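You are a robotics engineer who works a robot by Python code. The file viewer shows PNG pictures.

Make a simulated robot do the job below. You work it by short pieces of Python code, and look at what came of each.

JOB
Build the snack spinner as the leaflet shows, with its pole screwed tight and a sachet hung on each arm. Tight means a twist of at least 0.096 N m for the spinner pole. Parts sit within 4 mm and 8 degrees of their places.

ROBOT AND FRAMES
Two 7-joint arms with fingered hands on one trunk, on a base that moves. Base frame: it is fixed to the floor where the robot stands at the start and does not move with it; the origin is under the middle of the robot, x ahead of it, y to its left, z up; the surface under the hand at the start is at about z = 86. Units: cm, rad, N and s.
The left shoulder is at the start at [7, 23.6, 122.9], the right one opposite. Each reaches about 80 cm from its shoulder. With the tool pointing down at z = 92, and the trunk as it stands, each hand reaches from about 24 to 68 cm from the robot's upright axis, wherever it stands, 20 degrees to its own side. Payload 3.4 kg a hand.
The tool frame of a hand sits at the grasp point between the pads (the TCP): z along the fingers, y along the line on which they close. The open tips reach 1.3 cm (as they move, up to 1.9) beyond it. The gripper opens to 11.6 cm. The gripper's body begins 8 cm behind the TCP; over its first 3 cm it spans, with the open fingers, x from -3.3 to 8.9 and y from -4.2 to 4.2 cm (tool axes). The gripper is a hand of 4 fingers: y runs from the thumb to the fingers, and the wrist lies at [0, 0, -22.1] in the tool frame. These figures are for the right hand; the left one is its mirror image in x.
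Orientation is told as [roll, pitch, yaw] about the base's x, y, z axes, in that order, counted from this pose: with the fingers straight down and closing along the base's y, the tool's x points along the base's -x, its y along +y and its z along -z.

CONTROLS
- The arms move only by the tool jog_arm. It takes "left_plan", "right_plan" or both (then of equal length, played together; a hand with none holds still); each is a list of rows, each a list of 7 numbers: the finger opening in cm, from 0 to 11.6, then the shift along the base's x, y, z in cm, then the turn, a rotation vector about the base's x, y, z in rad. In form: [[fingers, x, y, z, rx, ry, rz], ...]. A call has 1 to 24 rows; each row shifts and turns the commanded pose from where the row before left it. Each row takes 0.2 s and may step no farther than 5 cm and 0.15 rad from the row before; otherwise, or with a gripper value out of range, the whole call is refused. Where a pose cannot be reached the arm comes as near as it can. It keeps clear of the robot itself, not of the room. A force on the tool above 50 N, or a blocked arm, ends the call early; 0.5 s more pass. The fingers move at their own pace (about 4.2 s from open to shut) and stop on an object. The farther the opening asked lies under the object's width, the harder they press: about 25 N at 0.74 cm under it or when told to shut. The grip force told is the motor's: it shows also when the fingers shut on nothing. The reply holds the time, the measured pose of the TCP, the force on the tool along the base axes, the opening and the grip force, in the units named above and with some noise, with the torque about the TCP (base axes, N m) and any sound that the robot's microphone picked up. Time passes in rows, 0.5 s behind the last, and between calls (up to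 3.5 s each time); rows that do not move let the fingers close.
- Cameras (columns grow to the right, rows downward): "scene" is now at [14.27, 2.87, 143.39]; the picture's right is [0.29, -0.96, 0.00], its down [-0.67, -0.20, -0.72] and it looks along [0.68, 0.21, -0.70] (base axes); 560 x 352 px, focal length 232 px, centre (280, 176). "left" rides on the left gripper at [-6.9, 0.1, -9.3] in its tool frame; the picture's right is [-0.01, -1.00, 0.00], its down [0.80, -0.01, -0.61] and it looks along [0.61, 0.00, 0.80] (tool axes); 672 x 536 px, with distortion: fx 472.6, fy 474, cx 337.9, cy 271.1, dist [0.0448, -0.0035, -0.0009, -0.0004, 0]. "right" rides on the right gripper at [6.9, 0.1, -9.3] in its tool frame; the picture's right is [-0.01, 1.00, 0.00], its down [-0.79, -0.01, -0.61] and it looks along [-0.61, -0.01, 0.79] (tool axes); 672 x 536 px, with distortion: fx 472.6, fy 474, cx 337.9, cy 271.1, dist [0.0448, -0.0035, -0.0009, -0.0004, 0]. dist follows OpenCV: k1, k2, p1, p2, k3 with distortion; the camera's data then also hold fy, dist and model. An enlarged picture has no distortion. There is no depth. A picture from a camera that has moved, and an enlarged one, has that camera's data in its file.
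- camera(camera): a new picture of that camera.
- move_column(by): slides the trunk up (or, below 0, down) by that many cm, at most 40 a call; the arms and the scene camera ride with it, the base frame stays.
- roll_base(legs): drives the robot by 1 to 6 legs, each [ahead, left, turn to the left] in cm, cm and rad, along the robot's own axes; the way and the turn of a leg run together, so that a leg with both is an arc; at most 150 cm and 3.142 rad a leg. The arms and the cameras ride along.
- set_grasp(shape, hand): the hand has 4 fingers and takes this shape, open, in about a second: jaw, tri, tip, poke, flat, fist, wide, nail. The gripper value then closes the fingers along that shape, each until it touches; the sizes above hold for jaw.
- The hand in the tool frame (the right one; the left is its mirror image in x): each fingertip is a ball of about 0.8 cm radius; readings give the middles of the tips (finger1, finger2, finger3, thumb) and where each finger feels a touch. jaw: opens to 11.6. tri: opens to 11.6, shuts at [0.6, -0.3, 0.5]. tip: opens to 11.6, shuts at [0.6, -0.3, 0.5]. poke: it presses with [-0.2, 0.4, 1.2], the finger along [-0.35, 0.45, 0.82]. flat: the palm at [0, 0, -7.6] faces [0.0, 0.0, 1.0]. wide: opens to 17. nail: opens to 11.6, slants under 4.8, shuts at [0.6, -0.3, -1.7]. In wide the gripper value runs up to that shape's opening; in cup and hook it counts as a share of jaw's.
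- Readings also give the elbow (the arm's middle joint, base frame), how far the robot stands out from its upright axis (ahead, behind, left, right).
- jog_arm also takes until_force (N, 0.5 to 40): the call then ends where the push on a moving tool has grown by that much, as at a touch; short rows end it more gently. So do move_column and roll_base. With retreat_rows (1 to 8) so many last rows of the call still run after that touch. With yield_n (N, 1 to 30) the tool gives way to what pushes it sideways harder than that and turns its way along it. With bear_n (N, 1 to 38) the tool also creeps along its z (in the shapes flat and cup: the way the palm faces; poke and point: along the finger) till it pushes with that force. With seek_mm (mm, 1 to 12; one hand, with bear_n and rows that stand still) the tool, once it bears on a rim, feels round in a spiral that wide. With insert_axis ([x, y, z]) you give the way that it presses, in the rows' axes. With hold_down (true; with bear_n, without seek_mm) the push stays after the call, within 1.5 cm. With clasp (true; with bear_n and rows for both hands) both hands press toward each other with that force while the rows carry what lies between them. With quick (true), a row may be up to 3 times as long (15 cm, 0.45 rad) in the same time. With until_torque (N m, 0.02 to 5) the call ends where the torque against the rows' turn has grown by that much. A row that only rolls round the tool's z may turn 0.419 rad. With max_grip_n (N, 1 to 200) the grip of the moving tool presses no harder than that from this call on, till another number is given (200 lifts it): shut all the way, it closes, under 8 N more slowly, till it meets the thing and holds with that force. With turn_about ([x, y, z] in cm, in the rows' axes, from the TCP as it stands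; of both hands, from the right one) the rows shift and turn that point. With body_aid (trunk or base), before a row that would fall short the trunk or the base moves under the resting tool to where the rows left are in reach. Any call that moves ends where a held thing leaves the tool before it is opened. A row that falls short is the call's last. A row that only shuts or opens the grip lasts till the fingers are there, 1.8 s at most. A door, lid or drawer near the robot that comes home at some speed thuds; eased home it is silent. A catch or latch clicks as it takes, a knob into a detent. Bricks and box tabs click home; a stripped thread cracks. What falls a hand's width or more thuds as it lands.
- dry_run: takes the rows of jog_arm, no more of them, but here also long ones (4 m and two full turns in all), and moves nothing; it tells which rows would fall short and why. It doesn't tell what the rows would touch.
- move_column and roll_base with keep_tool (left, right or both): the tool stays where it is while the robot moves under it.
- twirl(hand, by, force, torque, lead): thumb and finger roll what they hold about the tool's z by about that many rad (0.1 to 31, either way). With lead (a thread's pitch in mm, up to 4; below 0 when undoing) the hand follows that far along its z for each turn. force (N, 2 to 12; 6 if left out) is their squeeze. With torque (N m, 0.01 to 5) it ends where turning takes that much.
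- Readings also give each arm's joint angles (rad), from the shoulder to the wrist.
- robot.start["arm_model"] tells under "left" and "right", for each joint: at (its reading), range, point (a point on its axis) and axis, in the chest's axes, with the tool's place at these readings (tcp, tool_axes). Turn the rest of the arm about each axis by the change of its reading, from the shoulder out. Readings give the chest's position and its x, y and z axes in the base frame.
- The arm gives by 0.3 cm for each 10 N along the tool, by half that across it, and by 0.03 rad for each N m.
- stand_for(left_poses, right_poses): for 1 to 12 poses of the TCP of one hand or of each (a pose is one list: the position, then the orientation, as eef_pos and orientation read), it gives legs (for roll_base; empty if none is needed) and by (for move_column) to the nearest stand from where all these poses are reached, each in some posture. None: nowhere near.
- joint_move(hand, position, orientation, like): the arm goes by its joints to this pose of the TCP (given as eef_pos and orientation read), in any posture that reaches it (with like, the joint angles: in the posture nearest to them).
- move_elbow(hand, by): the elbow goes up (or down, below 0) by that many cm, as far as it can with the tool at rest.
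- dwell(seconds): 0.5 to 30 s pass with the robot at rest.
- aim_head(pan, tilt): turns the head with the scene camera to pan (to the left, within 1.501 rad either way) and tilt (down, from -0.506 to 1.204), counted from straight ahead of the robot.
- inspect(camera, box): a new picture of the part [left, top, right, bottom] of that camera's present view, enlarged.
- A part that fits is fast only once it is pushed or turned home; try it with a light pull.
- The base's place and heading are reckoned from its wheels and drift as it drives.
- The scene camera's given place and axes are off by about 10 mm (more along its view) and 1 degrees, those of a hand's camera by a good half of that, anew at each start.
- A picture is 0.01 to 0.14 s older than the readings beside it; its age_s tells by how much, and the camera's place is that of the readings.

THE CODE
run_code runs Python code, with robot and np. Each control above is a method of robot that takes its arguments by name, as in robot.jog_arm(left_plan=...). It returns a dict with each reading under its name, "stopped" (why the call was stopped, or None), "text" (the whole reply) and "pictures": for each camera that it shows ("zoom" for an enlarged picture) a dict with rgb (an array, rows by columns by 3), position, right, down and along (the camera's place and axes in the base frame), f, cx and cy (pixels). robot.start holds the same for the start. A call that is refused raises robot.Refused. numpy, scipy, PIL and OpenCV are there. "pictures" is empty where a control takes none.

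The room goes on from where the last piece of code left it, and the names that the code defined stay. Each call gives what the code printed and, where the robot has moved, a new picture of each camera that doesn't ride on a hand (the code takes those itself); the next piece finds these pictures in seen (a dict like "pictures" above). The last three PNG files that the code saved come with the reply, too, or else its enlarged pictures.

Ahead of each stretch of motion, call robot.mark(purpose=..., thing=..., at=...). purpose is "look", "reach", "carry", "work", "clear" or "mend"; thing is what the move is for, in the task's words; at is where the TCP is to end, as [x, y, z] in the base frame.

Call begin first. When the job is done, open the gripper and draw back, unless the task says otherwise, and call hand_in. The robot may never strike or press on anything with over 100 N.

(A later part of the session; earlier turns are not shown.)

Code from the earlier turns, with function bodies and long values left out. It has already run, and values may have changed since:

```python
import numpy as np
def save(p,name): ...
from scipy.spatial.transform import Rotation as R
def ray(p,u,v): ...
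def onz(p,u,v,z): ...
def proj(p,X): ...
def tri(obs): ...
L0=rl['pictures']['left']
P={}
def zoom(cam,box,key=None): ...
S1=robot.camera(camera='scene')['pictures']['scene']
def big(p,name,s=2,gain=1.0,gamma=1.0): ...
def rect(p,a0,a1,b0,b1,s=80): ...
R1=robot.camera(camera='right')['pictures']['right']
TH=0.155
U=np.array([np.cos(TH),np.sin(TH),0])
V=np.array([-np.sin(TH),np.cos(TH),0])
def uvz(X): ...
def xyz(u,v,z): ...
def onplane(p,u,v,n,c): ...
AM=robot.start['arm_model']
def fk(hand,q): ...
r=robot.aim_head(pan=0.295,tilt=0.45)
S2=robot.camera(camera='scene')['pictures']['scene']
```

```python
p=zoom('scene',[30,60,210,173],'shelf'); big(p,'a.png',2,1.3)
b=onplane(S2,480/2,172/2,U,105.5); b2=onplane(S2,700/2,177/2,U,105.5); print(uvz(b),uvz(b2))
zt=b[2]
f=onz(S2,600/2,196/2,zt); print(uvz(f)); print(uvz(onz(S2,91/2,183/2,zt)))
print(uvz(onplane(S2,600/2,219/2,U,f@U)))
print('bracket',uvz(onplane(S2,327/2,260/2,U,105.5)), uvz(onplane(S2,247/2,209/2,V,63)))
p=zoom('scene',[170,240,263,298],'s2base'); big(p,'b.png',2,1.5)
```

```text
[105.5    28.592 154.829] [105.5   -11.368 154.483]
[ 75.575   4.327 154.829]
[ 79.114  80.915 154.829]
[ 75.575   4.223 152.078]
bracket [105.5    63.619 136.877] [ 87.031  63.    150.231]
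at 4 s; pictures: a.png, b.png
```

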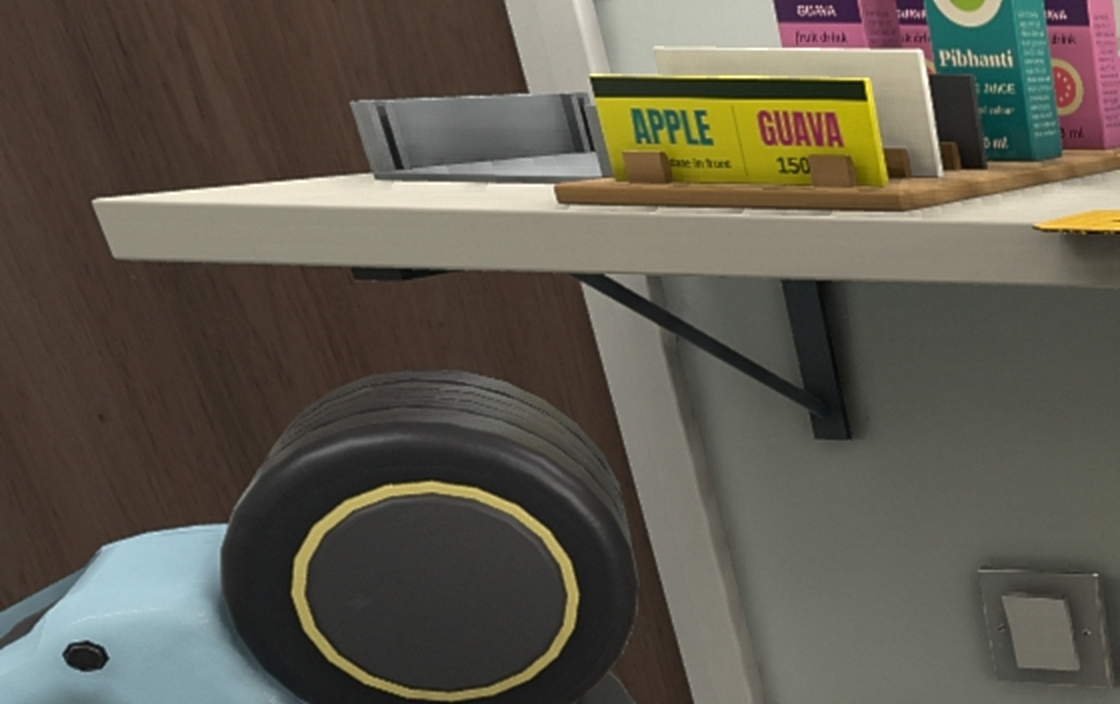

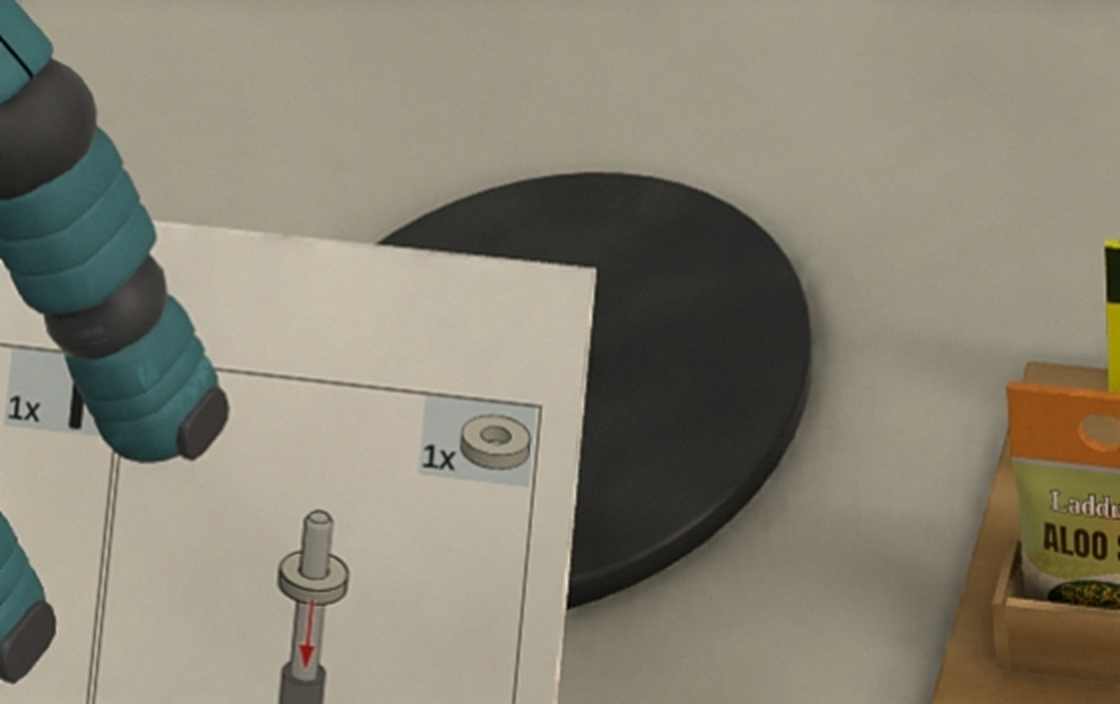

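```python
RD=np.diag([-1.,1,-1]); RT=R.from_euler('z',TH).as_matrix()
def Rori(o): return R.from_euler('xyz',o).as_matrix()@RD
# pose in table frame: [u,v,z,roll,pitch,yaw(rel table),grip]
def Rp(p): return Rori([p[3],p[4],p[5]+TH])
def Xp(p): return xyz(*p[:3])
def meas(r,h,ref=None):
    o=np.array(r[h+'_orientation'],float); o[2]-=TH
    if ref is not None: o[2]+=2*np.pi*np.round((ref[5]-o[2])/(2*np.pi))
    return np.r_[uvz(np.array(r[h+'_eef_pos'])),o,r[h+'_gripper_width']]
def dense(wps,rad=3.0):
    wps=[np.array(w,float) for w in wps]; out=[wps[0]]
    def L(a,b): return max(np.linalg.norm(a[:3]-b[:3]),1e-6)
    for i in range(1,len(wps)):
        a=out[-1];b=wps[i]
        if i<len(wps)-1 and rad>0:
            c=wps[i+1]; p0=b+(wps[i-1]-b)*min(0.5,rad/L(wps[i-1],b)); p1=b+(c-b)*min(0.5,rad/L(b,c))
            out+=[a+(p0-a)*t for t in np.linspace(0,1,60)[1:]]
            out+=[(1-t)**2*p0+2*t*(1-t)*b+t*t*p1 for t in np.linspace(0,1,30)[1:]]
        else: out+=[a+(b-a)*t for t in np.linspace(0,1,60)[1:]]
    return np.array(out)
def sample(wps,step=3.5,rstep=0.14,rad=3.0,n=None,ramp=2):
    D=dense(wps,rad)
    Rs=R.from_euler('xyz',D[:,3:6]); dr=(Rs[1:]*Rs[:-1].inv()).magnitude()
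    c=np.maximum(np.linalg.norm(np.diff(D[:,:3],axis=0),axis=1)/step,dr/rstep)+1e-9
    s=np.r_[0,np.cumsum(c)]
    def W(n): 
        i=np.arange(n); return np.minimum(1,np.minimum((i+1)/(ramp+1),(n-i)/(ramp+1)))
    if n is None:
        n=1
        while W(n).sum()<s[-1]: n+=1
    w=W(n); t=np.r_[0,np.cumsum(w)]/w.sum()*s[-1]
    return np.array([np.interp(t,s,D[:,k]) for k in range(7)]).T
def torows(Q):
    rows=[]
    for a,b in zip(Q[:-1],Q[1:]):
        rows.append([float(np.clip(b[6],0,11.6))]+list(map(float,Xp(b)-Xp(a)))+list(map(float,R.from_matrix(Rp(b)@Rp(a).T).as_rotvec())))
    return rows
C={'left':meas(r,'left'),'right':meas(r,'right')}; C['left'][6]=11.6;C['right'][6]=11.6
print(C)
print(robot.camera(camera='right').keys())
# robot-relative goals (robot heading is 0 now)
Lg=np.r_[uvz(np.array([36.7,33.5,125])),0,-np.radians(89),np.radians(-68)-TH,11.6]
Rg=np.r_[uvz(np.array([43,-48,119.])),0,0,np.radians(30)-TH,11.6]
QL=sample([C['left'],Lg]);QR=sample([C['right'],Rg]);n=max(len(QL),len(QR))-1
QL=sample([C['left'],Lg],n=n);QR=sample([C['right'],Rg],n=n)
print(n); d=robot.dry_run(left_plan=torows(QL),right_plan=torows(QR)); print(d)
```

```text
{'left': array([ 42.304,  28.157, 129.19 ,  -0.002,   0.002,  -0.154,  11.6  ]), 'right': array([ 52.635, -16.878, 135.67 ,  -0.003,   0.002,  -0.155,  11.6  ])}
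dict_keys(['stopped', 'text', 'taken', 'pictures'])
16
{'stopped': None, 'text': 'every row is in reach\nleft fingertips at the last pose, as now bent (base frame): [[42.9, 35.4, 127.0], [42.9, 35.5, 123.2], [30.6, 30.5, 123.2], [30.7, 30.4, 127.0]]\nright fingertips at the last pose, as now bent (base frame): [[37.9, -43.4, 118.5], [41.2, -41.5, 118.5], [47.8, -52.9, 118.5], [44.5, -54.8, 118.5]]', 'every row is in reach': '', 'left fingertips at the last pose, as now bent (base frame)': [[42.9, 35.4, 127.0], [42.9, 35.5, 123.2], [30.6, 30.5, 123.2], [30.7, 30.4, 127.0]], 'right fingertips at the last pose, as now bent (base frame)': [[37.9, -43.4, 118.5], [41.2, -41.5, 118.5], [47.8, -52.9, 118.5], [44.5, -54.8, 118.5]], 'pictures': {}}
at 4 s; pictures: scene
```

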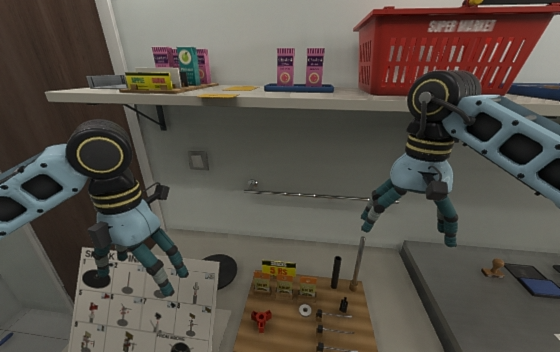

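```python
robot.mark(purpose="reach", thing="spinner pole", at=[82.1,-6.6,110])
r=robot.jog_arm(left_plan=torows(QL),right_plan=torows(QR))
print(r['text']); print(r['pictures'].keys())
```

```text
clock: 8.2
left_eef_pos: [36.67, 33.43, 125.1]
left_orientation: [-0.088, -1.549, -1.095]
left_contact_force: [-0.5, 0.0, -0.7]
left_wrist_torque: [0.0, -0.02, 0.01]
left_gripper_width: 11.56
left_gripper_force: 0.1
left_shape: jaw
left_fingertips: [[-1.83, 6.54, 0.46], [1.83, 6.59, 0.52], [1.92, -6.56, 0.46], [-1.9, -6.57, 0.59]]
left_joint angles: [2.121, 2.061, -2.321, 1.857, 2.859, -1.267, -0.168]
left_elbow: [-1.34, 48.77, 131.46]
right_eef_pos: [43.05, -48.27, 119.01]
right_orientation: [-0.002, -0.001, 0.522]
right_contact_force: [-0.3, 0.1, -0.5]
right_wrist_torque: [-0.01, 0.02, 0.0]
right_gripper_width: 11.59
right_gripper_force: 0.1
right_shape: jaw
right_fingertips: [[1.98, 6.61, 0.51], [-1.83, 6.59, 0.56], [-1.87, -6.54, 0.56], [1.98, -6.6, 0.52]]
right_joint angles: [1.674, 1.475, -1.613, 1.644, -1.557, 1.627, 1.218]
right_elbow: [12.47, -50.32, 139.25]
left joints allow a turn about the tool's z of: [3.316, -3.142]
right joints allow a turn about the tool's z of: [1.745, -4.189]
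trunk travel left (down, up): [-89.6, 4.4]
robot x, y, heading: [0.19, -0.0, -0.001]
stands out: [49.1, 26.3, 58.7, 56.2]
chest position: [0.32, 0.06, 138.89]
chest axes: [[1.0, 0.0, -0.0014], [0.0, 1.0, 0.0], [0.0014, 0.0, 1.0]]
head pan, tilt: [0.295, 0.449]
dict_keys([])
at 8 s; pictures: scene
```

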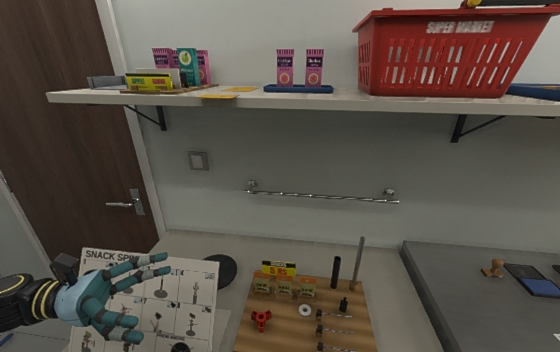

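```python
r=robot.roll_base(legs=[[30.4,32.5,0.156]])
print(r['text'])
r=robot.aim_head(pan=-0.25,tilt=1.05)
r=robot.set_grasp(shape='tip',hand='right')
print(r['text'])
def cam(c,key=None):
    p=robot.camera(camera=c)['pictures'][c]
    if key: P[key]=p
    return p
big(cam('right','R2'),'a.png',1.5,1.3); big(cam('left','L2'),'b.png',1.5,1.3)
```

```text
clock: 11.7
left_eef_pos: [57.67, 71.88, 125.15]
left_orientation: [0.062, -1.556, -1.087]
left_contact_force: [0.7, 0.1, -0.2]
left_wrist_torque: [-0.02, 0.01, -0.01]
left_gripper_width: 11.56
left_gripper_force: 0.1
left_shape: jaw
left_fingertips: [[-1.83, 6.54, 0.46], [1.83, 6.59, 0.52], [1.92, -6.56, 0.46], [-1.9, -6.57, 0.59]]
left_joint angles: [2.122, 2.061, -2.327, 1.855, 2.864, -1.267, -0.173]
left_elbow: [18.05, 81.22, 131.61]
right_eef_pos: [76.66, -7.94, 118.97]
right_orientation: [0.0, -0.001, 0.679]
right_contact_force: [-0.4, -0.7, 1.3]
right_wrist_torque: [0.0, -0.01, -0.01]
right_gripper_width: 11.59
right_gripper_force: 0.0
right_shape: jaw
right_fingertips: [[1.98, 6.61, 0.51], [-1.83, 6.59, 0.56], [-1.87, -6.54, 0.56], [1.98, -6.6, 0.52]]
right_joint angles: [1.674, 1.477, -1.613, 1.646, -1.557, 1.627, 1.218]
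right_elbow: [46.59, -15.1, 139.28]
trunk travel left (down, up): [-89.6, 4.4]
robot x, y, heading: [26.48, 32.95, 0.156]
stands out: [49.0, 26.3, 58.6, 56.2]
chest position: [26.79, 33.01, 138.8]
chest axes: [[0.9878, 0.1556, -0.0009], [-0.1556, 0.9878, 0.0004], [0.0009, -0.0003, 1.0]]
head pan, tilt: [0.295, 0.449]
clock: 14.0
left_eef_pos: [57.67, 71.71, 125.2]
left_orientation: [0.027, -1.556, -1.052]
left_contact_force: [0.0, 0.0, 0.6]
left_wrist_torque: [0.0, -0.01, -0.03]
left_gripper_width: 11.56
left_gripper_force: 0.1
left_shape: jaw
left_fingertips: [[-1.83, 6.54, 0.46], [1.83, 6.59, 0.52], [1.92, -6.56, 0.46], [-1.9, -6.57, 0.59]]
left_joint angles: [2.124, 2.061, -2.327, 1.855, 2.864, -1.267, -0.173]
left_elbow: [18.05, 81.22, 131.61]
right_eef_pos: [76.67, -7.93, 118.95]
right_orientation: [0.0, -0.001, 0.679]
right_contact_force: [-0.7, -0.5, -0.4]
right_wrist_torque: [0.0, 0.01, -0.03]
right_gripper_width: 11.59
right_gripper_force: 0.1
right_shape: tip
right_fingertips: [[1.98, 6.61, 0.51], [-1.83, 6.59, 0.56], [-1.87, -6.54, 0.56], [1.98, -6.6, 0.52]]
right_joint angles: [1.674, 1.477, -1.613, 1.646, -1.557, 1.627, 1.218]
right_elbow: [46.59, -15.1, 139.28]
trunk travel left (down, up): [-89.6, 4.4]
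robot x, y, heading: [26.48, 32.95, 0.156]
stands out: [49.1, 26.3, 58.7, 56.2]
chest position: [26.97, 33.11, 138.95]
chest axes: [[0.9878, 0.1556, -0.0014], [-0.1556, 0.9878, 0.0], [0.0013, 0.0002, 1.0]]
head pan, tilt: [-0.251, 1.051]
at 14 s; pictures: scene, a.png, b.png
```

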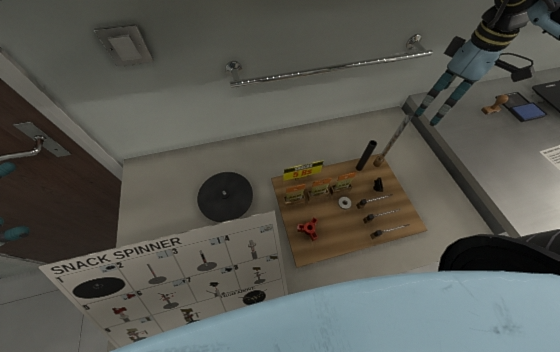

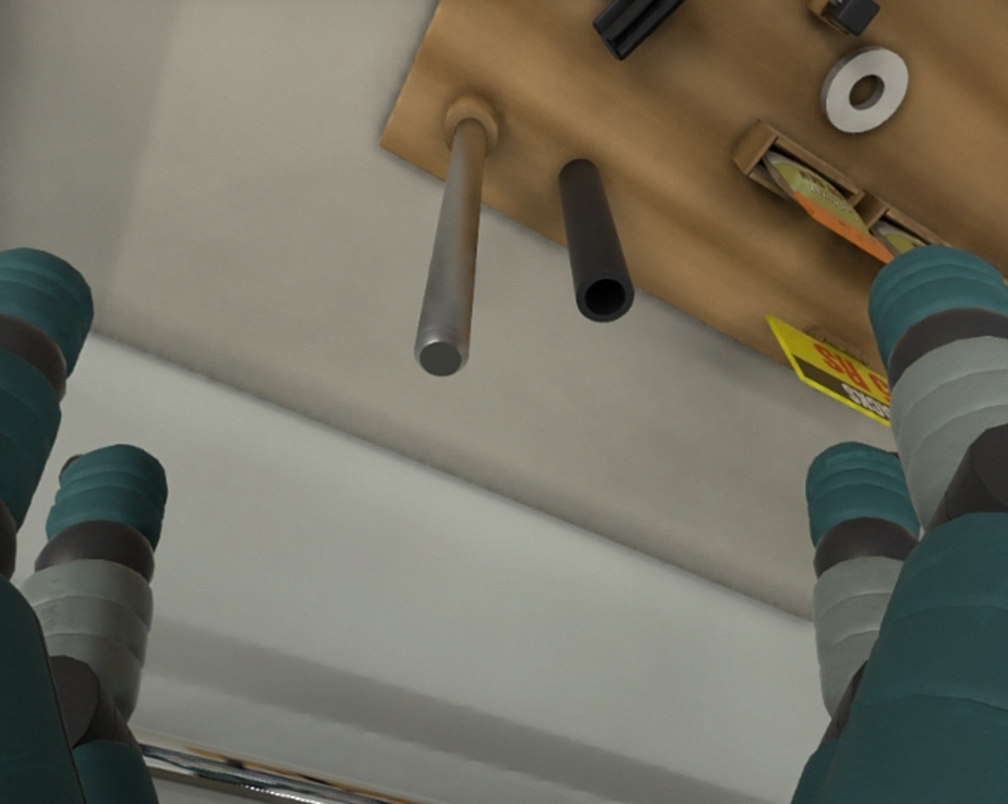

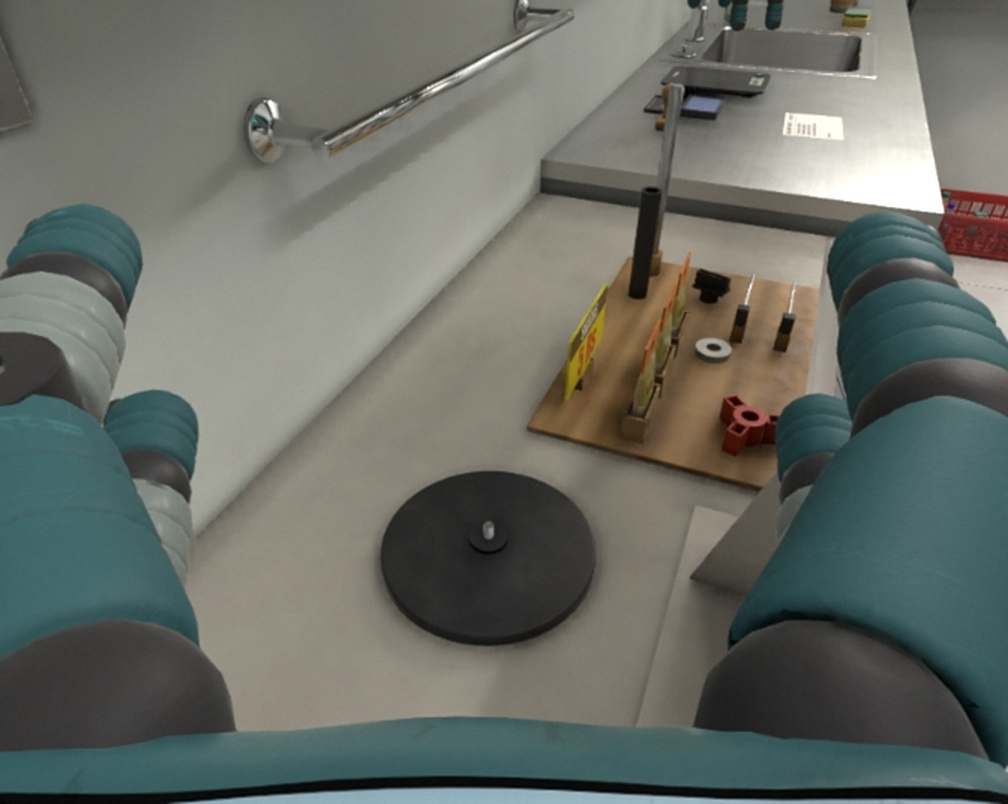

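```python
S3=cam('scene','S3')
big(zoom('scene',[380,10,560,140],'s3hand'),'a.png',2,1.5)
big(zoom('left',[245,300,405,435],'l2base'),'b.png',1.5,1.5)
big(zoom('scene',[178,168,271,226],'s3base'),'c.png',2,1.5)
```

```text
at 14 s; pictures: a.png, b.png, c.png
```

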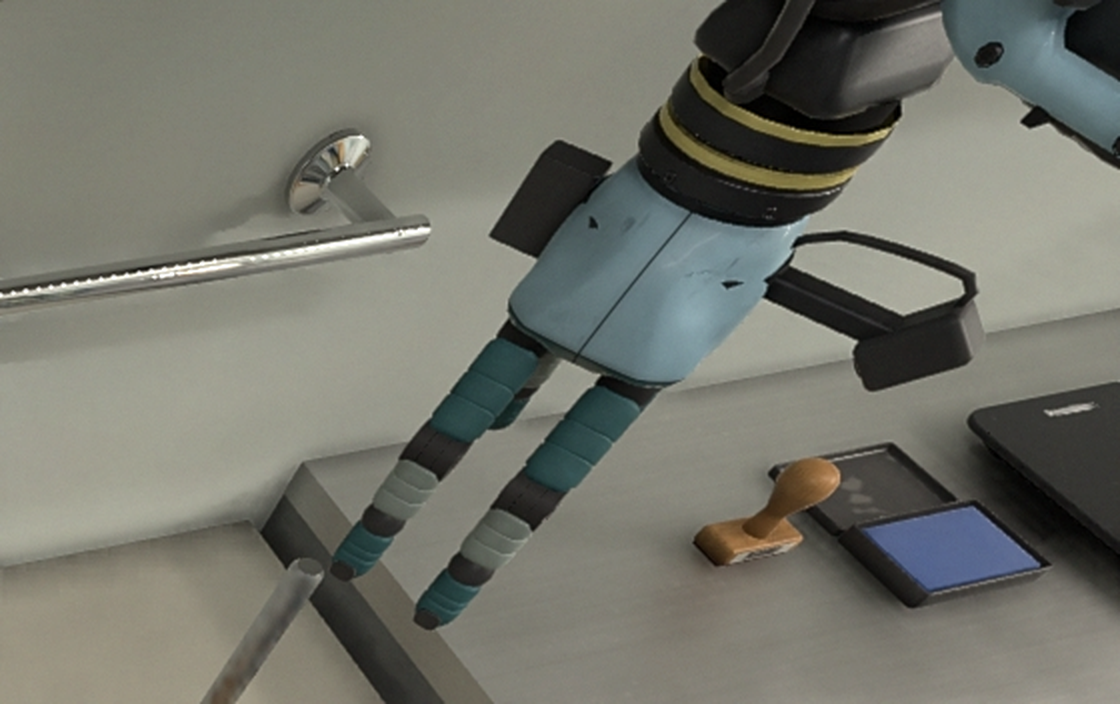

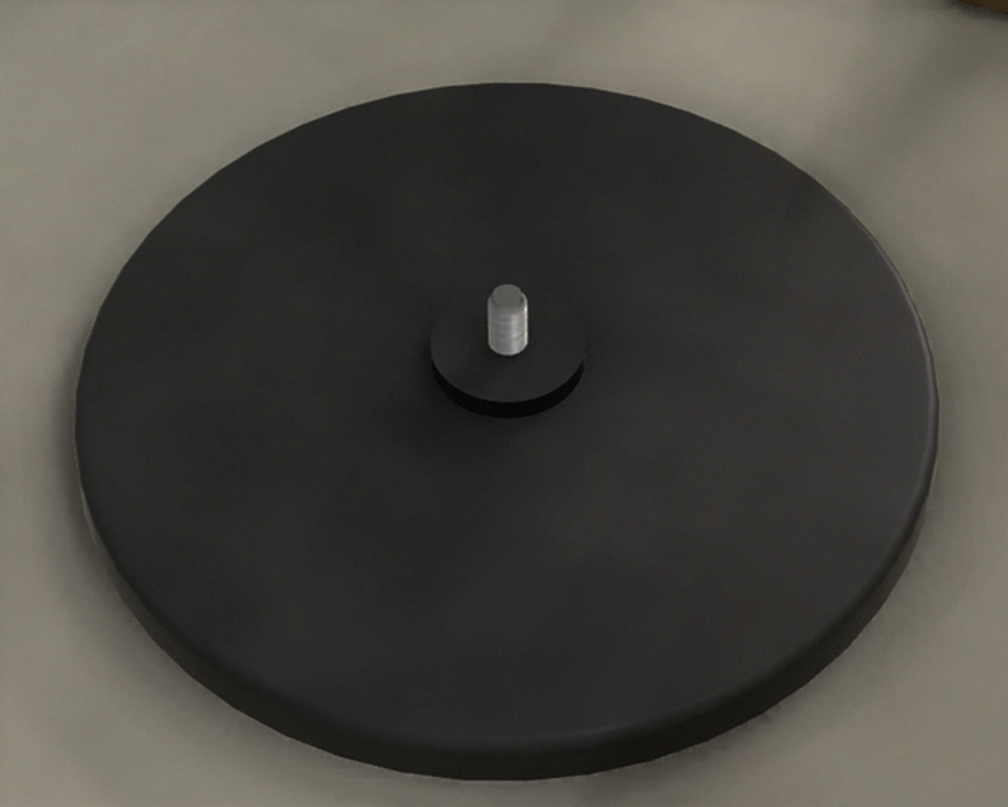

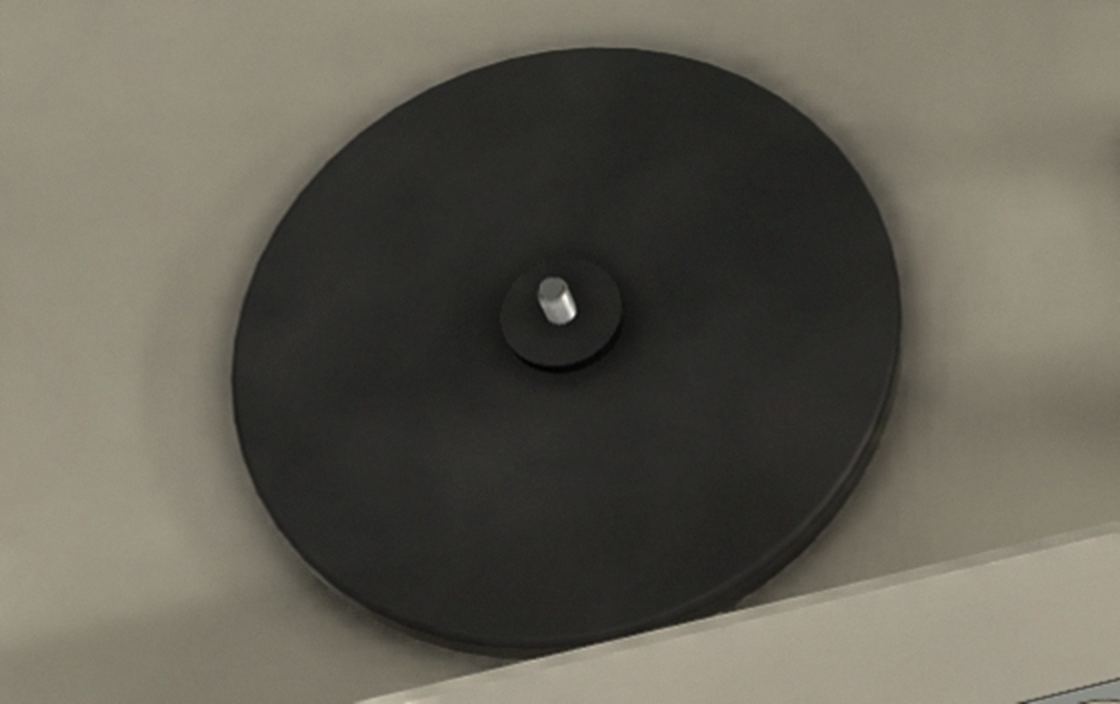

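```python
big(zoom('right',[240,50,490,260],'r2a'),'a.png',1.5,1.5)
big(zoom('right',[440,0,672,290],'r2b'),'b.png',1.5,1.5)
big(zoom('left',[340,150,560,326],'l2a'),'c.png',1.5,1.3)
```

```text
at 14 s; pictures: a.png, b.png, c.png
```

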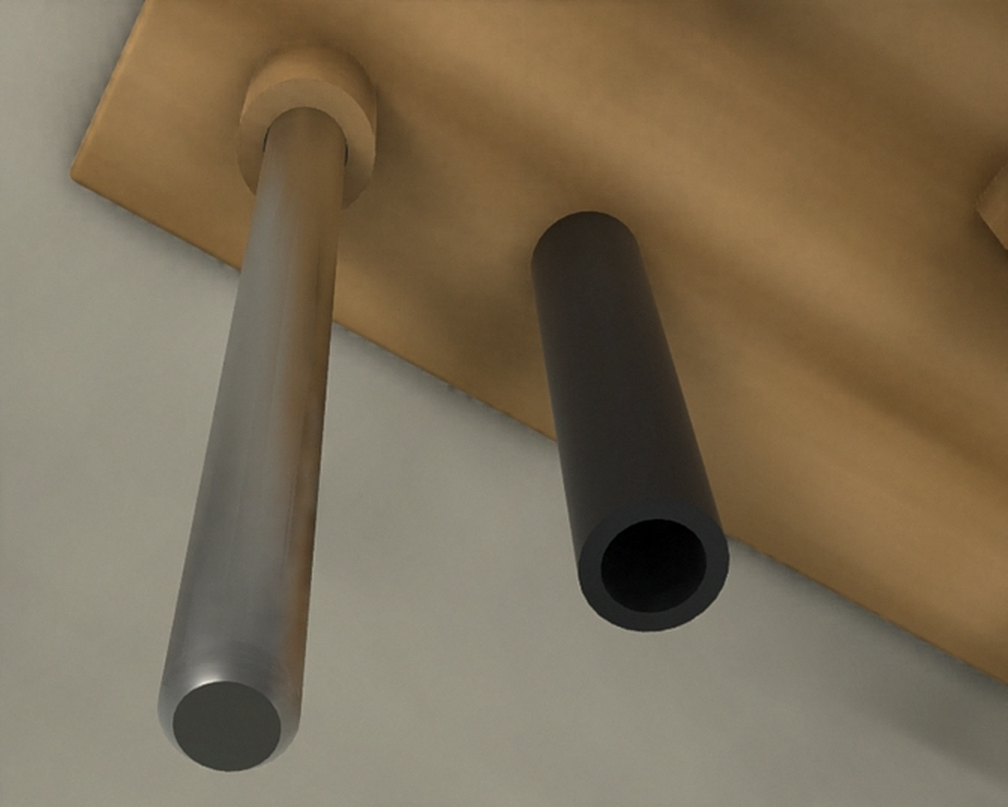

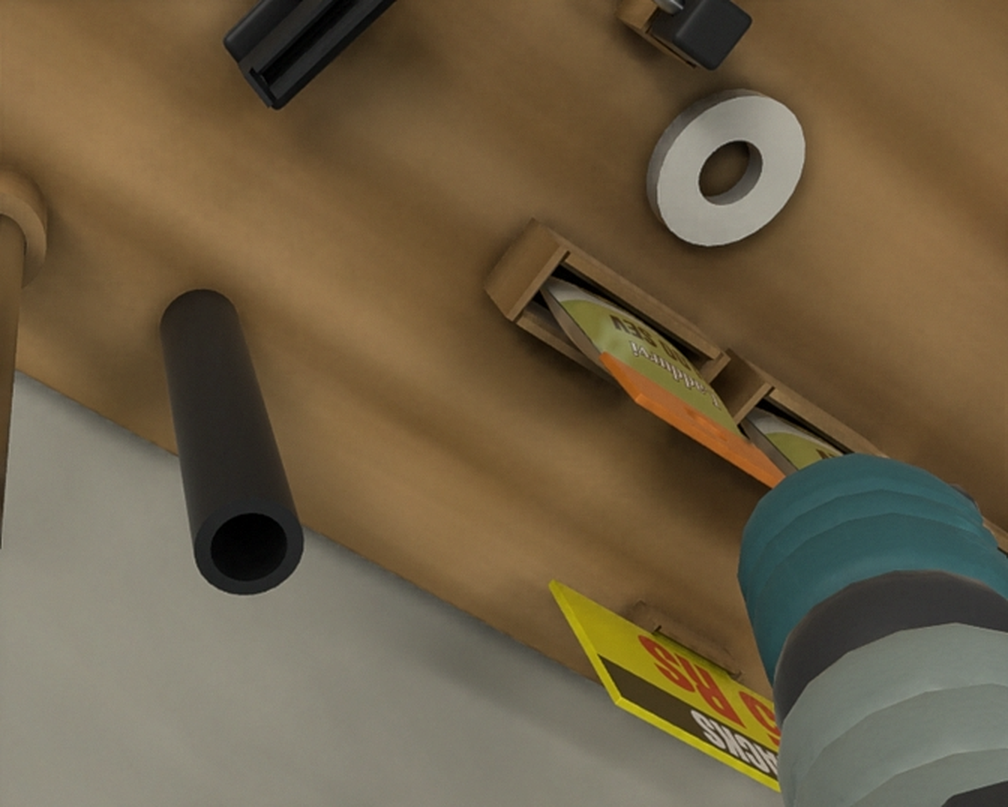

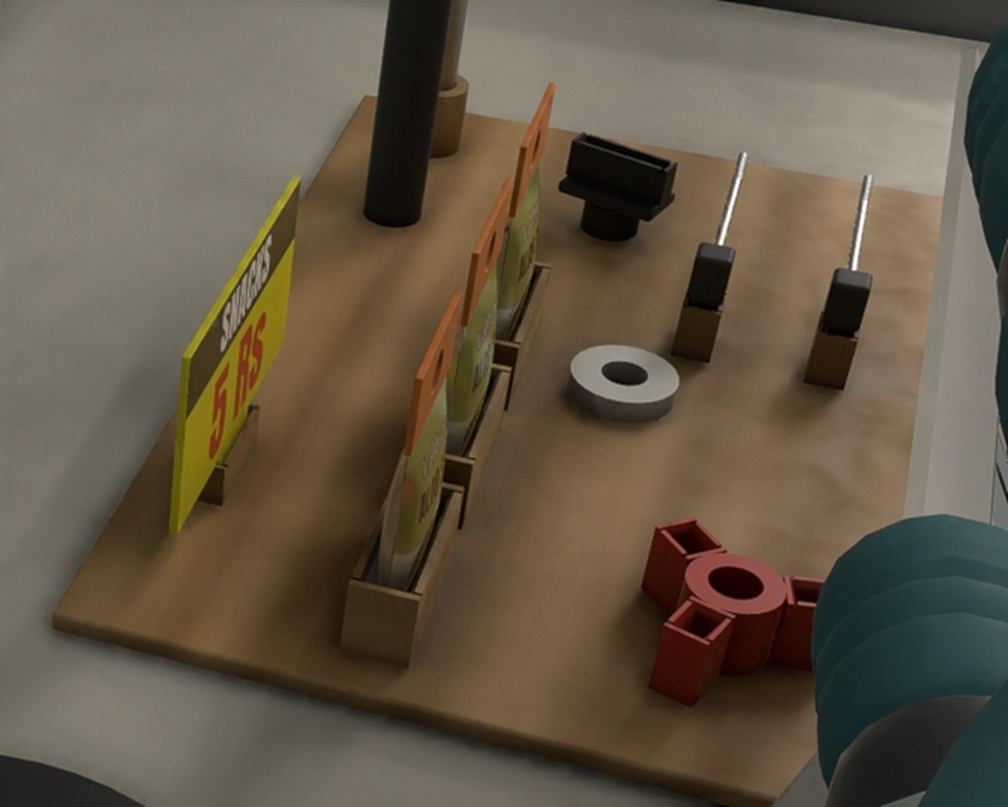

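```python
big(zoom('left',[370,40,500,144],'l2b'),'a.png',1,1.3)
big(zoom('scene',[262,152,412,246],'s3a'),'b.png',2,1.5)
big(zoom('scene',[335,108,428,166],'s3b'),'c.png',1,1.5)
```

```text
at 14 s; pictures: a.png, b.png, c.png
```

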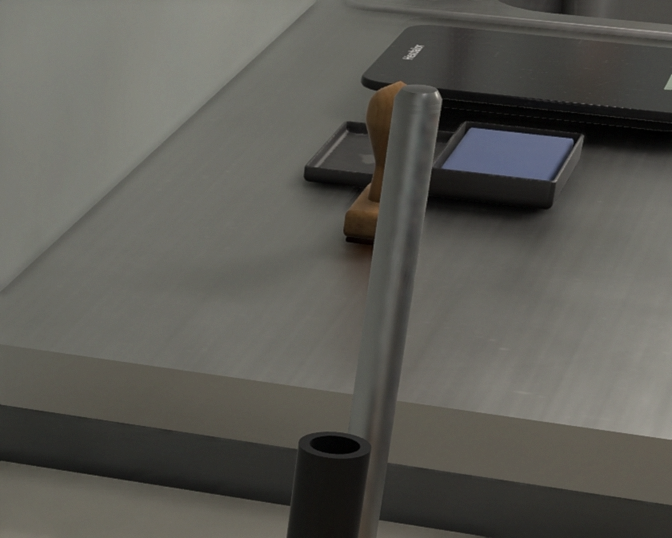

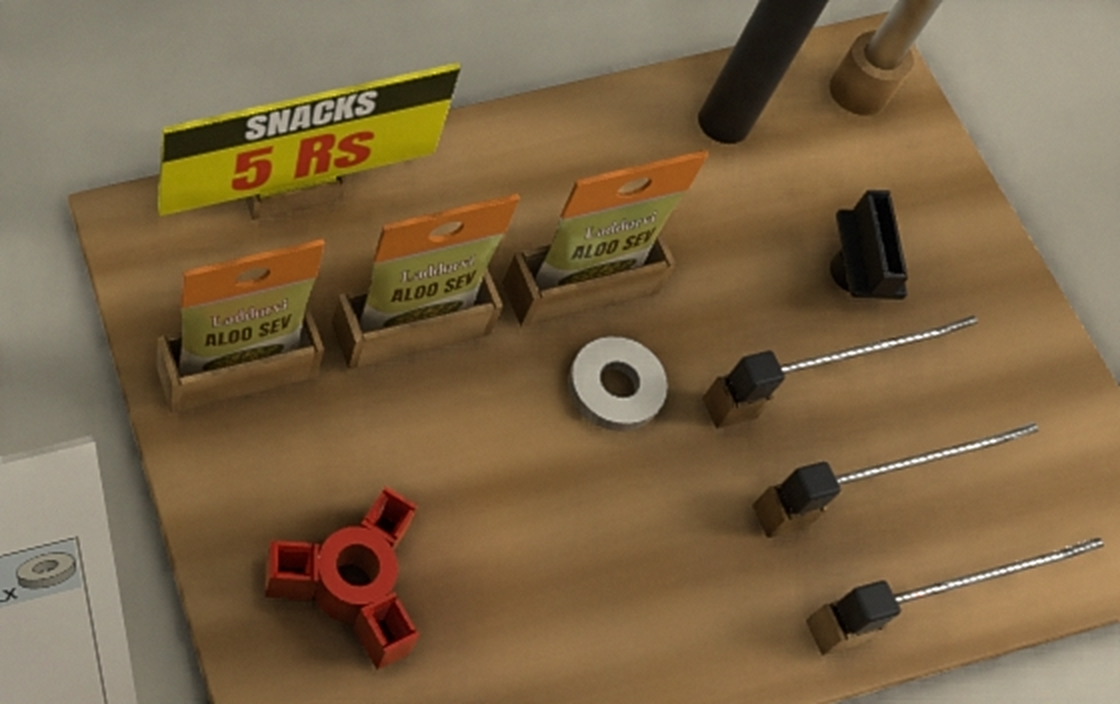

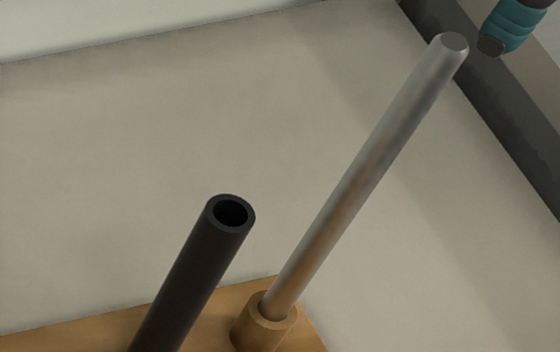

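```python
from scipy.optimize import least_squares
OBS=[]
def add(key,s,**pts):
    for n,(u,v) in pts.items(): OBS.append((key,n,(u+0.5)/s-0.5,(v+0.5)/s-0.5))
add('r0arms',1,tip1=(45,168),tip2=(70,349),tip3=(92,505),washer=(546,458))
add('r1arms',1,tip1=(43,125),tip2=(68,310),tip3=(90,473),washer=(542,436))
add('r0pole',1,pole=(236,469),tube=(470,91))
add('r1pole',1,pole=(216,494),tube=(418,248),bBR=(113,152),holder=(196,97))
add('r0clip',1,bBR=(85,490),holder=(190,450))
add('r0sach',1,s1R=(273,463),s1L=(488,439),s1H=(362,417))
add('s0sach',1,hTL=(125,46),hTR=(349,62),s1L=(373,121),s1R=(481,128),s2L=(223,109),s2R=(327,116),s3L=(73,95),s3R=(176,103),s1H=(425,147),washer=(399,320))
add('s0arms',1,tip3=(385,126),tip2=(396,200),tip1=(408,283))
add('s0hub',1,hub=(139,127))
add('r2a',1.5,pole=(227,726),tube=(653,566),holder=(307,148),bBR=(73,178))
add('r2b',1.5,washer=(731,172),hTR=(617,702),hBR=(553,583),s1R=(638,401))
add('l2a',1.5,washer=(625,373),hub=(735,583),hTR=(296,178),hTL=(186,357),hBL=(174,530),bBL=(55,616),bBR=(367,96),s1R=(552,84),s2R=(509,180),s3R=(457,292),s3L=(419,375),tip3=(743,154),tip2=(868,177))
add('l2b',1,pole=(419,89),tube=(335,444))
add('l2base',1.5,stud=(507,295))
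add('s3base',2,stud=(552,288))
add('s3a',2,washer=(620,379),hub=(357,564),hTR=(460,65),hTL=(163,128),hBL=(160,213),hBR=(437,152),bBL=(70,196),s1R=(708,152),s1L=(577,181),s2R=(520,195),s2L=(384,226),s3R=(325,240),s3L=(184,273),s1H=(634,186),tip3=(976,320),tip2=(1038,427),tip1=(1103,542))
add('s3b',1,pole=(453,41),tube=(231,213),holder=(275,310))
OLD=set(k for k in P if k[1] in '01')
CAMS={'r':0,'l':1,'s':2}
def cR(p):
    M=np.array([p['right'],p['down'],p['along']],float).T; u_,_,vt=np.linalg.svd(M); return u_@vt
def shot(k): return (k[0].lower(),)+tuple(np.round(P[k]['position'],2))
CAL={'m':np.zeros((3,6)),'sh':{},'X':{}}
def ba(verbose=True):
    names=sorted(set(o[1] for o in OBS)); names=[n for n in names if len(set(shot(o[0]) for o in OBS if o[1]==n))>1]
    ob=[o for o in OBS if o[1] in names]
    shots=sorted(set(shot(o[0]) for o in ob))
    X0=np.array([tri([(P[k],u,v) for k,m,u,v in ob if m==n])[0] for n in names])
    ci=np.array([CAMS[o[0][0].lower()] for o in ob]); si=np.array([shots.index(shot(o[0])) for o in ob]); ni=np.array([names.index(o[1]) for o in ob])
    old=np.array([o[0] in OLD for o in ob]); Rc=np.array([cR(P[o[0]]) for o in ob]); pc=np.array([P[o[0]]['position'] for o in ob],float)
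    dc=np.array([cR(P[o[0]]).T@ray(P[o[0]],o[2],o[3])[1] for o in ob]); xy=dc[:,:2]/dc[:,2:]; f=np.array([P[o[0]]['f'] for o in ob])
    ns=len(shots); pm=np.array([[.35]*3+[.007]*3]*2+[[.7,.7,1.]+[.012]*3]); ps=np.array([.06]*3+[.0012]*3)
    def un(x): return x[:18].reshape(3,6),x[18:21],x[21:21+6*ns].reshape(ns,6),x[21+6*ns:].reshape(-1,3)
    def res(x):
        m,od,sh,X=un(x); Y=X[ni].copy()
        Y[old]=R.from_euler('z',od[2]).apply(Y[old])+[od[0],od[1],0]
        e=m[ci]+sh[si]
        Y=np.einsum('nji,nj->ni',Rc,Y-pc)-e[:,:3]; Y=R.from_rotvec(e[:,3:]).inv().apply(Y)
        rr_=(Y[:,:2]/Y[:,2:]-xy)*f[:,None]/1.2
        return np.r_[rr_.ravel(),(m/pm).ravel(),od/[1,1,.015],(sh/ps).ravel()]
    s=least_squares(res,np.r_[np.zeros(21+6*ns),X0.ravel()],loss='soft_l1',f_scale=2.5,x_scale='jac')
    m,od,sh,X=un(s.x); sd=np.sqrt(np.diag(np.linalg.inv(s.jac.T@s.jac))); sm,_,_,sX=un(sd)
    CAL.update(m=m,sh=dict(zip(shots,sh)),X={n:uvz(x) for n,x in zip(names,X)})
    e=np.linalg.norm(s.fun[:2*len(ob)].reshape(-1,2),axis=1)*1.2
    if verbose:
        print('mount',np.round(m,4).tolist(),'\nsd',np.round(sm[0],4),'od',od,'rms',np.sqrt((e**2).mean()))
        print('outl',[(o[0],o[1],round(x,1)) for o,x in zip(ob,e) if x>3])
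        for n,x,d in zip(names,X,sX):
            if verbose is True or n in verbose: print(n,np.round(uvz(x),2),np.round(d,2))
def cal(k):
    p=dict(P[k]); e=CAL['m'][CAMS[k[0].lower()]]+CAL['sh'].get(shot(k),0)
    M=cR(p); p['position']=np.array(p['position'])+M@e[:3]; M=M@R.from_rotvec(e[3:]).as_matrix()
    p['right'],p['down'],p['along']=M.T; return p
ba()
```

```text
mount [[0.198, -0.0679, 0.0235, 0.0051, 0.0012, -0.0018], [0.1559, -0.0463, -0.598, 0.0067, 0.0064, 0.0016], [0.3229, 0.3349, 1.0479, 0.0084, 0.0108, 0.0007]] 
sd [0.215 0.22  0.265 0.002 0.004 0.004] od [ 0.435  0.37  -0.001] rms 0.6828657190321844
outl []
bBL [82.78 18.69 87.08] [0.2  0.23 0.33]
bBR [ 82.91 -23.    87.13] [0.2  0.21 0.36]
hBL [79.9  15.25 89.06] [0.19 0.22 0.32]
hBR [79.9   2.3  89.03] [0.17 0.2  0.35]
hTL [79.98 15.2  95.79] [0.17 0.19 0.29]
hTR [80.05  2.33 95.8 ] [0.16 0.18 0.3 ]
holder [ 78.95 -19.1   90.25] [0.19 0.2  0.34]
hub [62.33 11.99 89.86] [0.18 0.21 0.29]
pole [ 79.08 -19.09 111.11] [0.18 0.2  0.29]
s1H [72.48 -2.19 96.29] [0.18 0.19 0.3 ]
s1L [72.64  0.58 97.61] [0.17 0.19 0.3 ]
s1R [72.58 -4.93 97.66] [0.17 0.18 0.29]
s2L [72.66  8.47 97.48] [0.21 0.19 0.32]
s2R [72.57  2.99 97.63] [0.17 0.19 0.29]
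s3L [72.5  16.44 97.73] [0.17 0.2  0.28]
s3R [72.59 10.95 97.6 ] [0.16 0.19 0.28]
stud [80.16 34.71 89.9 ] [0.2  0.23 0.31]
tip1 [ 55.6  -16.24  90.88] [0.21 0.21 0.33]
tip2 [ 60.62 -16.23  90.79] [0.2  0.21 0.32]
tip3 [ 65.58 -16.2   90.78] [0.19 0.2  0.32]
tube [ 79.02 -12.13 101.16] [0.17 0.19 0.3 ]
washer [67.65 -1.81 88.16] [0.17 0.19 0.31]
at 14 s; pictures: none, as the robot has not moved
```

```python
def size(k,s,a,b,z):
    p=cal(k); return np.linalg.norm(onz(p,a[0]/s,a[1]/s,z)-onz(p,b[0]/s,b[1]/s,z))
print('pole d',size('r2a',1.5,(158,712),(301,716),110.8),'flat',size('r2a',1.5,(173,724),(281,728),111.1),'tube',size('r2a',1.5,(601,566),(706,564),101.16),size('r2a',1.5,(578,568),(729,564),101.16))
print('stud',size('l2base',1.5,(488,310),(528,310),89.5),'boss',size('l2base',1.5,(430,345),(585,345),88.6),'base',size('l2base',1.5,(76,420),(939,415),87.5))
print(uvz(onplane(cal('l2base'),508/1.5,342/1.5,V,34.71)),uvz(onplane(cal('l2base'),508/1.5,402/1.5,V,34.71+1.5)),uvz(onplane(cal('l2base'),508/1.5,418/1.5,V,34.71+1.5)))
C['right']=meas(r,'right'); C['right'][6]=11.6
LOG=[]
def show(r,h='right'):
    m=meas(r,h,C[h]); F=np.array(r[h+'_contact_force']);T=np.array(r[h+'_wrist_torque'])
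    print('t',r['clock'],'stop',r['stopped'],'| uvz',np.round(m[:3],2),'rpy',np.round(np.degrees(m[3:6]),1),'dcmd',np.round(m[:3]-C[h][:3],2),'| w',m[6],'gf',r[h+'_gripper_force'],'F',np.round(uvz(F),1),'T',np.round(uvz(T),2))
    base=set(robot.start.keys())
    for k in r:
        if k not in base and not k.startswith('left joints'): print('  ',k,r[k])
    LOG.append(r); return m
def pose(u,v,z,yaw,g,pt=(0,0,0),pitch=0,roll=0):
    p=np.array([0,0,0,np.radians(roll),np.radians(pitch),np.radians(yaw),g],float)
    p[:3]=np.array([u,v,z])-uvz(Rp(p)@np.array(pt,float)); return p
def go(*wps,h='right',step=3.5,rstep=0.145,rad=3.0,n=None,hold=0,dry=False,ramp=2,gfirst=False,**kw):
    global r
    Q=sample([C[h]]+list(wps),step,rstep,rad,n,ramp)
    if gfirst: Q[:,6]=Q[-1,6]
    if hold: Q=np.vstack([Q]+[Q[-1:]]*hold)
    rows=torows(Q)
    if dry:
        k=int(np.ceil(len(rows)/23)); Q2=np.vstack([Q[::k],Q[-1:]])
        print(len(rows),robot.dry_run(**{h+'_plan':torows(Q2)})['text']); return
    for i in range(0,len(rows),24):
        r=robot.jog_arm(**{h+'_plan':rows[i:i+24]},**kw)
        C[h]=Q[min(i+24,len(rows))].copy()
        if r['stopped']: break
    m=show(r,h)
    if r['stopped']: C[h][:3]=m[:3]
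    return m
TIP=(0.6,-0.3,0.5)
robot.mark(purpose="reach", thing="spinner pole", at=list(xyz(79.1,-19.1,110.4)))
go(pose(79.08,-19.09,114.0,140,3.6,TIP),gfirst=True)
print(r['right_fingertips'],r['right_joint angles'])
big(cam('right','R3'),'a.png',1.5,1.3)
```

```text
pole d 1.5995931578320455 flat 1.1924870232477627 tube 1.7254772962979692 2.4811323833343657
stud 0.8110341264866391 boss 3.1671371905238055 base 17.60534030110617
[80.144 34.71  88.505] [79.501 36.21  88.551] [79.504 36.21  88.066]
t 17.7 stop None | uvz [ 78.5  -18.76 114.53] rpy [ -0.1  -0.2 139.9] dcmd [0.08 0.17 0.03] | w 3.38 gf 0.1 F [-0.1 -0.5 -1. ] T [-0.01 -0.02  0.01]
   right joints allow a turn about the tool's z of [3.665, -2.269]
[[1.95, 2.57, 0.51], [-1.9, 2.6, 0.48], [-1.82, -2.6, 0.49], [1.85, -2.55, 0.49]] [1.543, 1.328, -1.609, 1.485, -1.567, 1.503, -0.714]
at 18 s; pictures: scene, a.png
```

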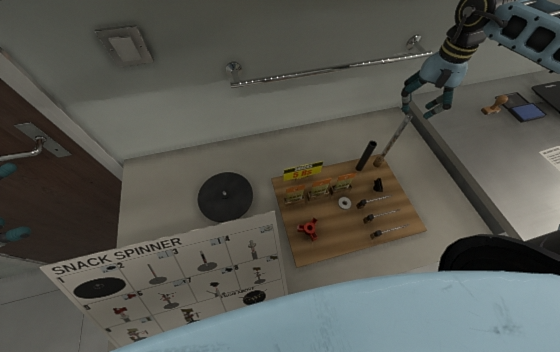

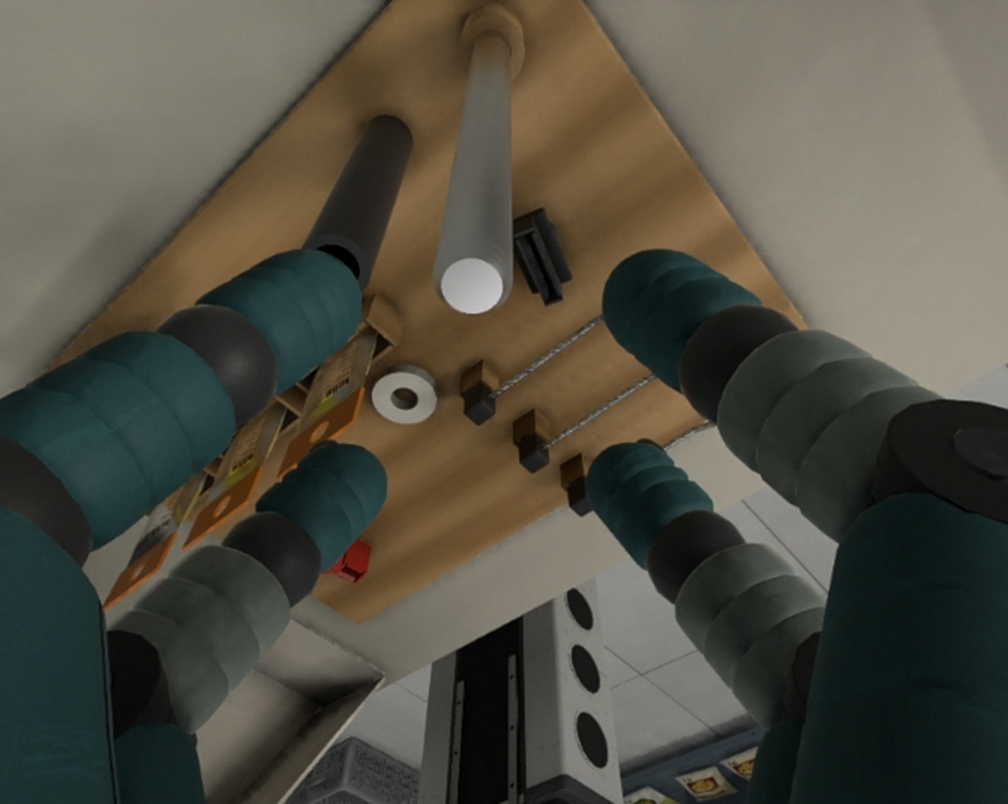

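```python
big(zoom('right',[190,0,460,216],'r3a'),'a.png',1.5,1.5)
big(zoom('right',[170,210,440,426],'r3b'),'b.png',1.5,1.5)
big(zoom('right',[50,260,270,436],'r3c'),'c.png',1.5,1.5)
```

```text
at 18 s; pictures: a.png, b.png, c.png
```

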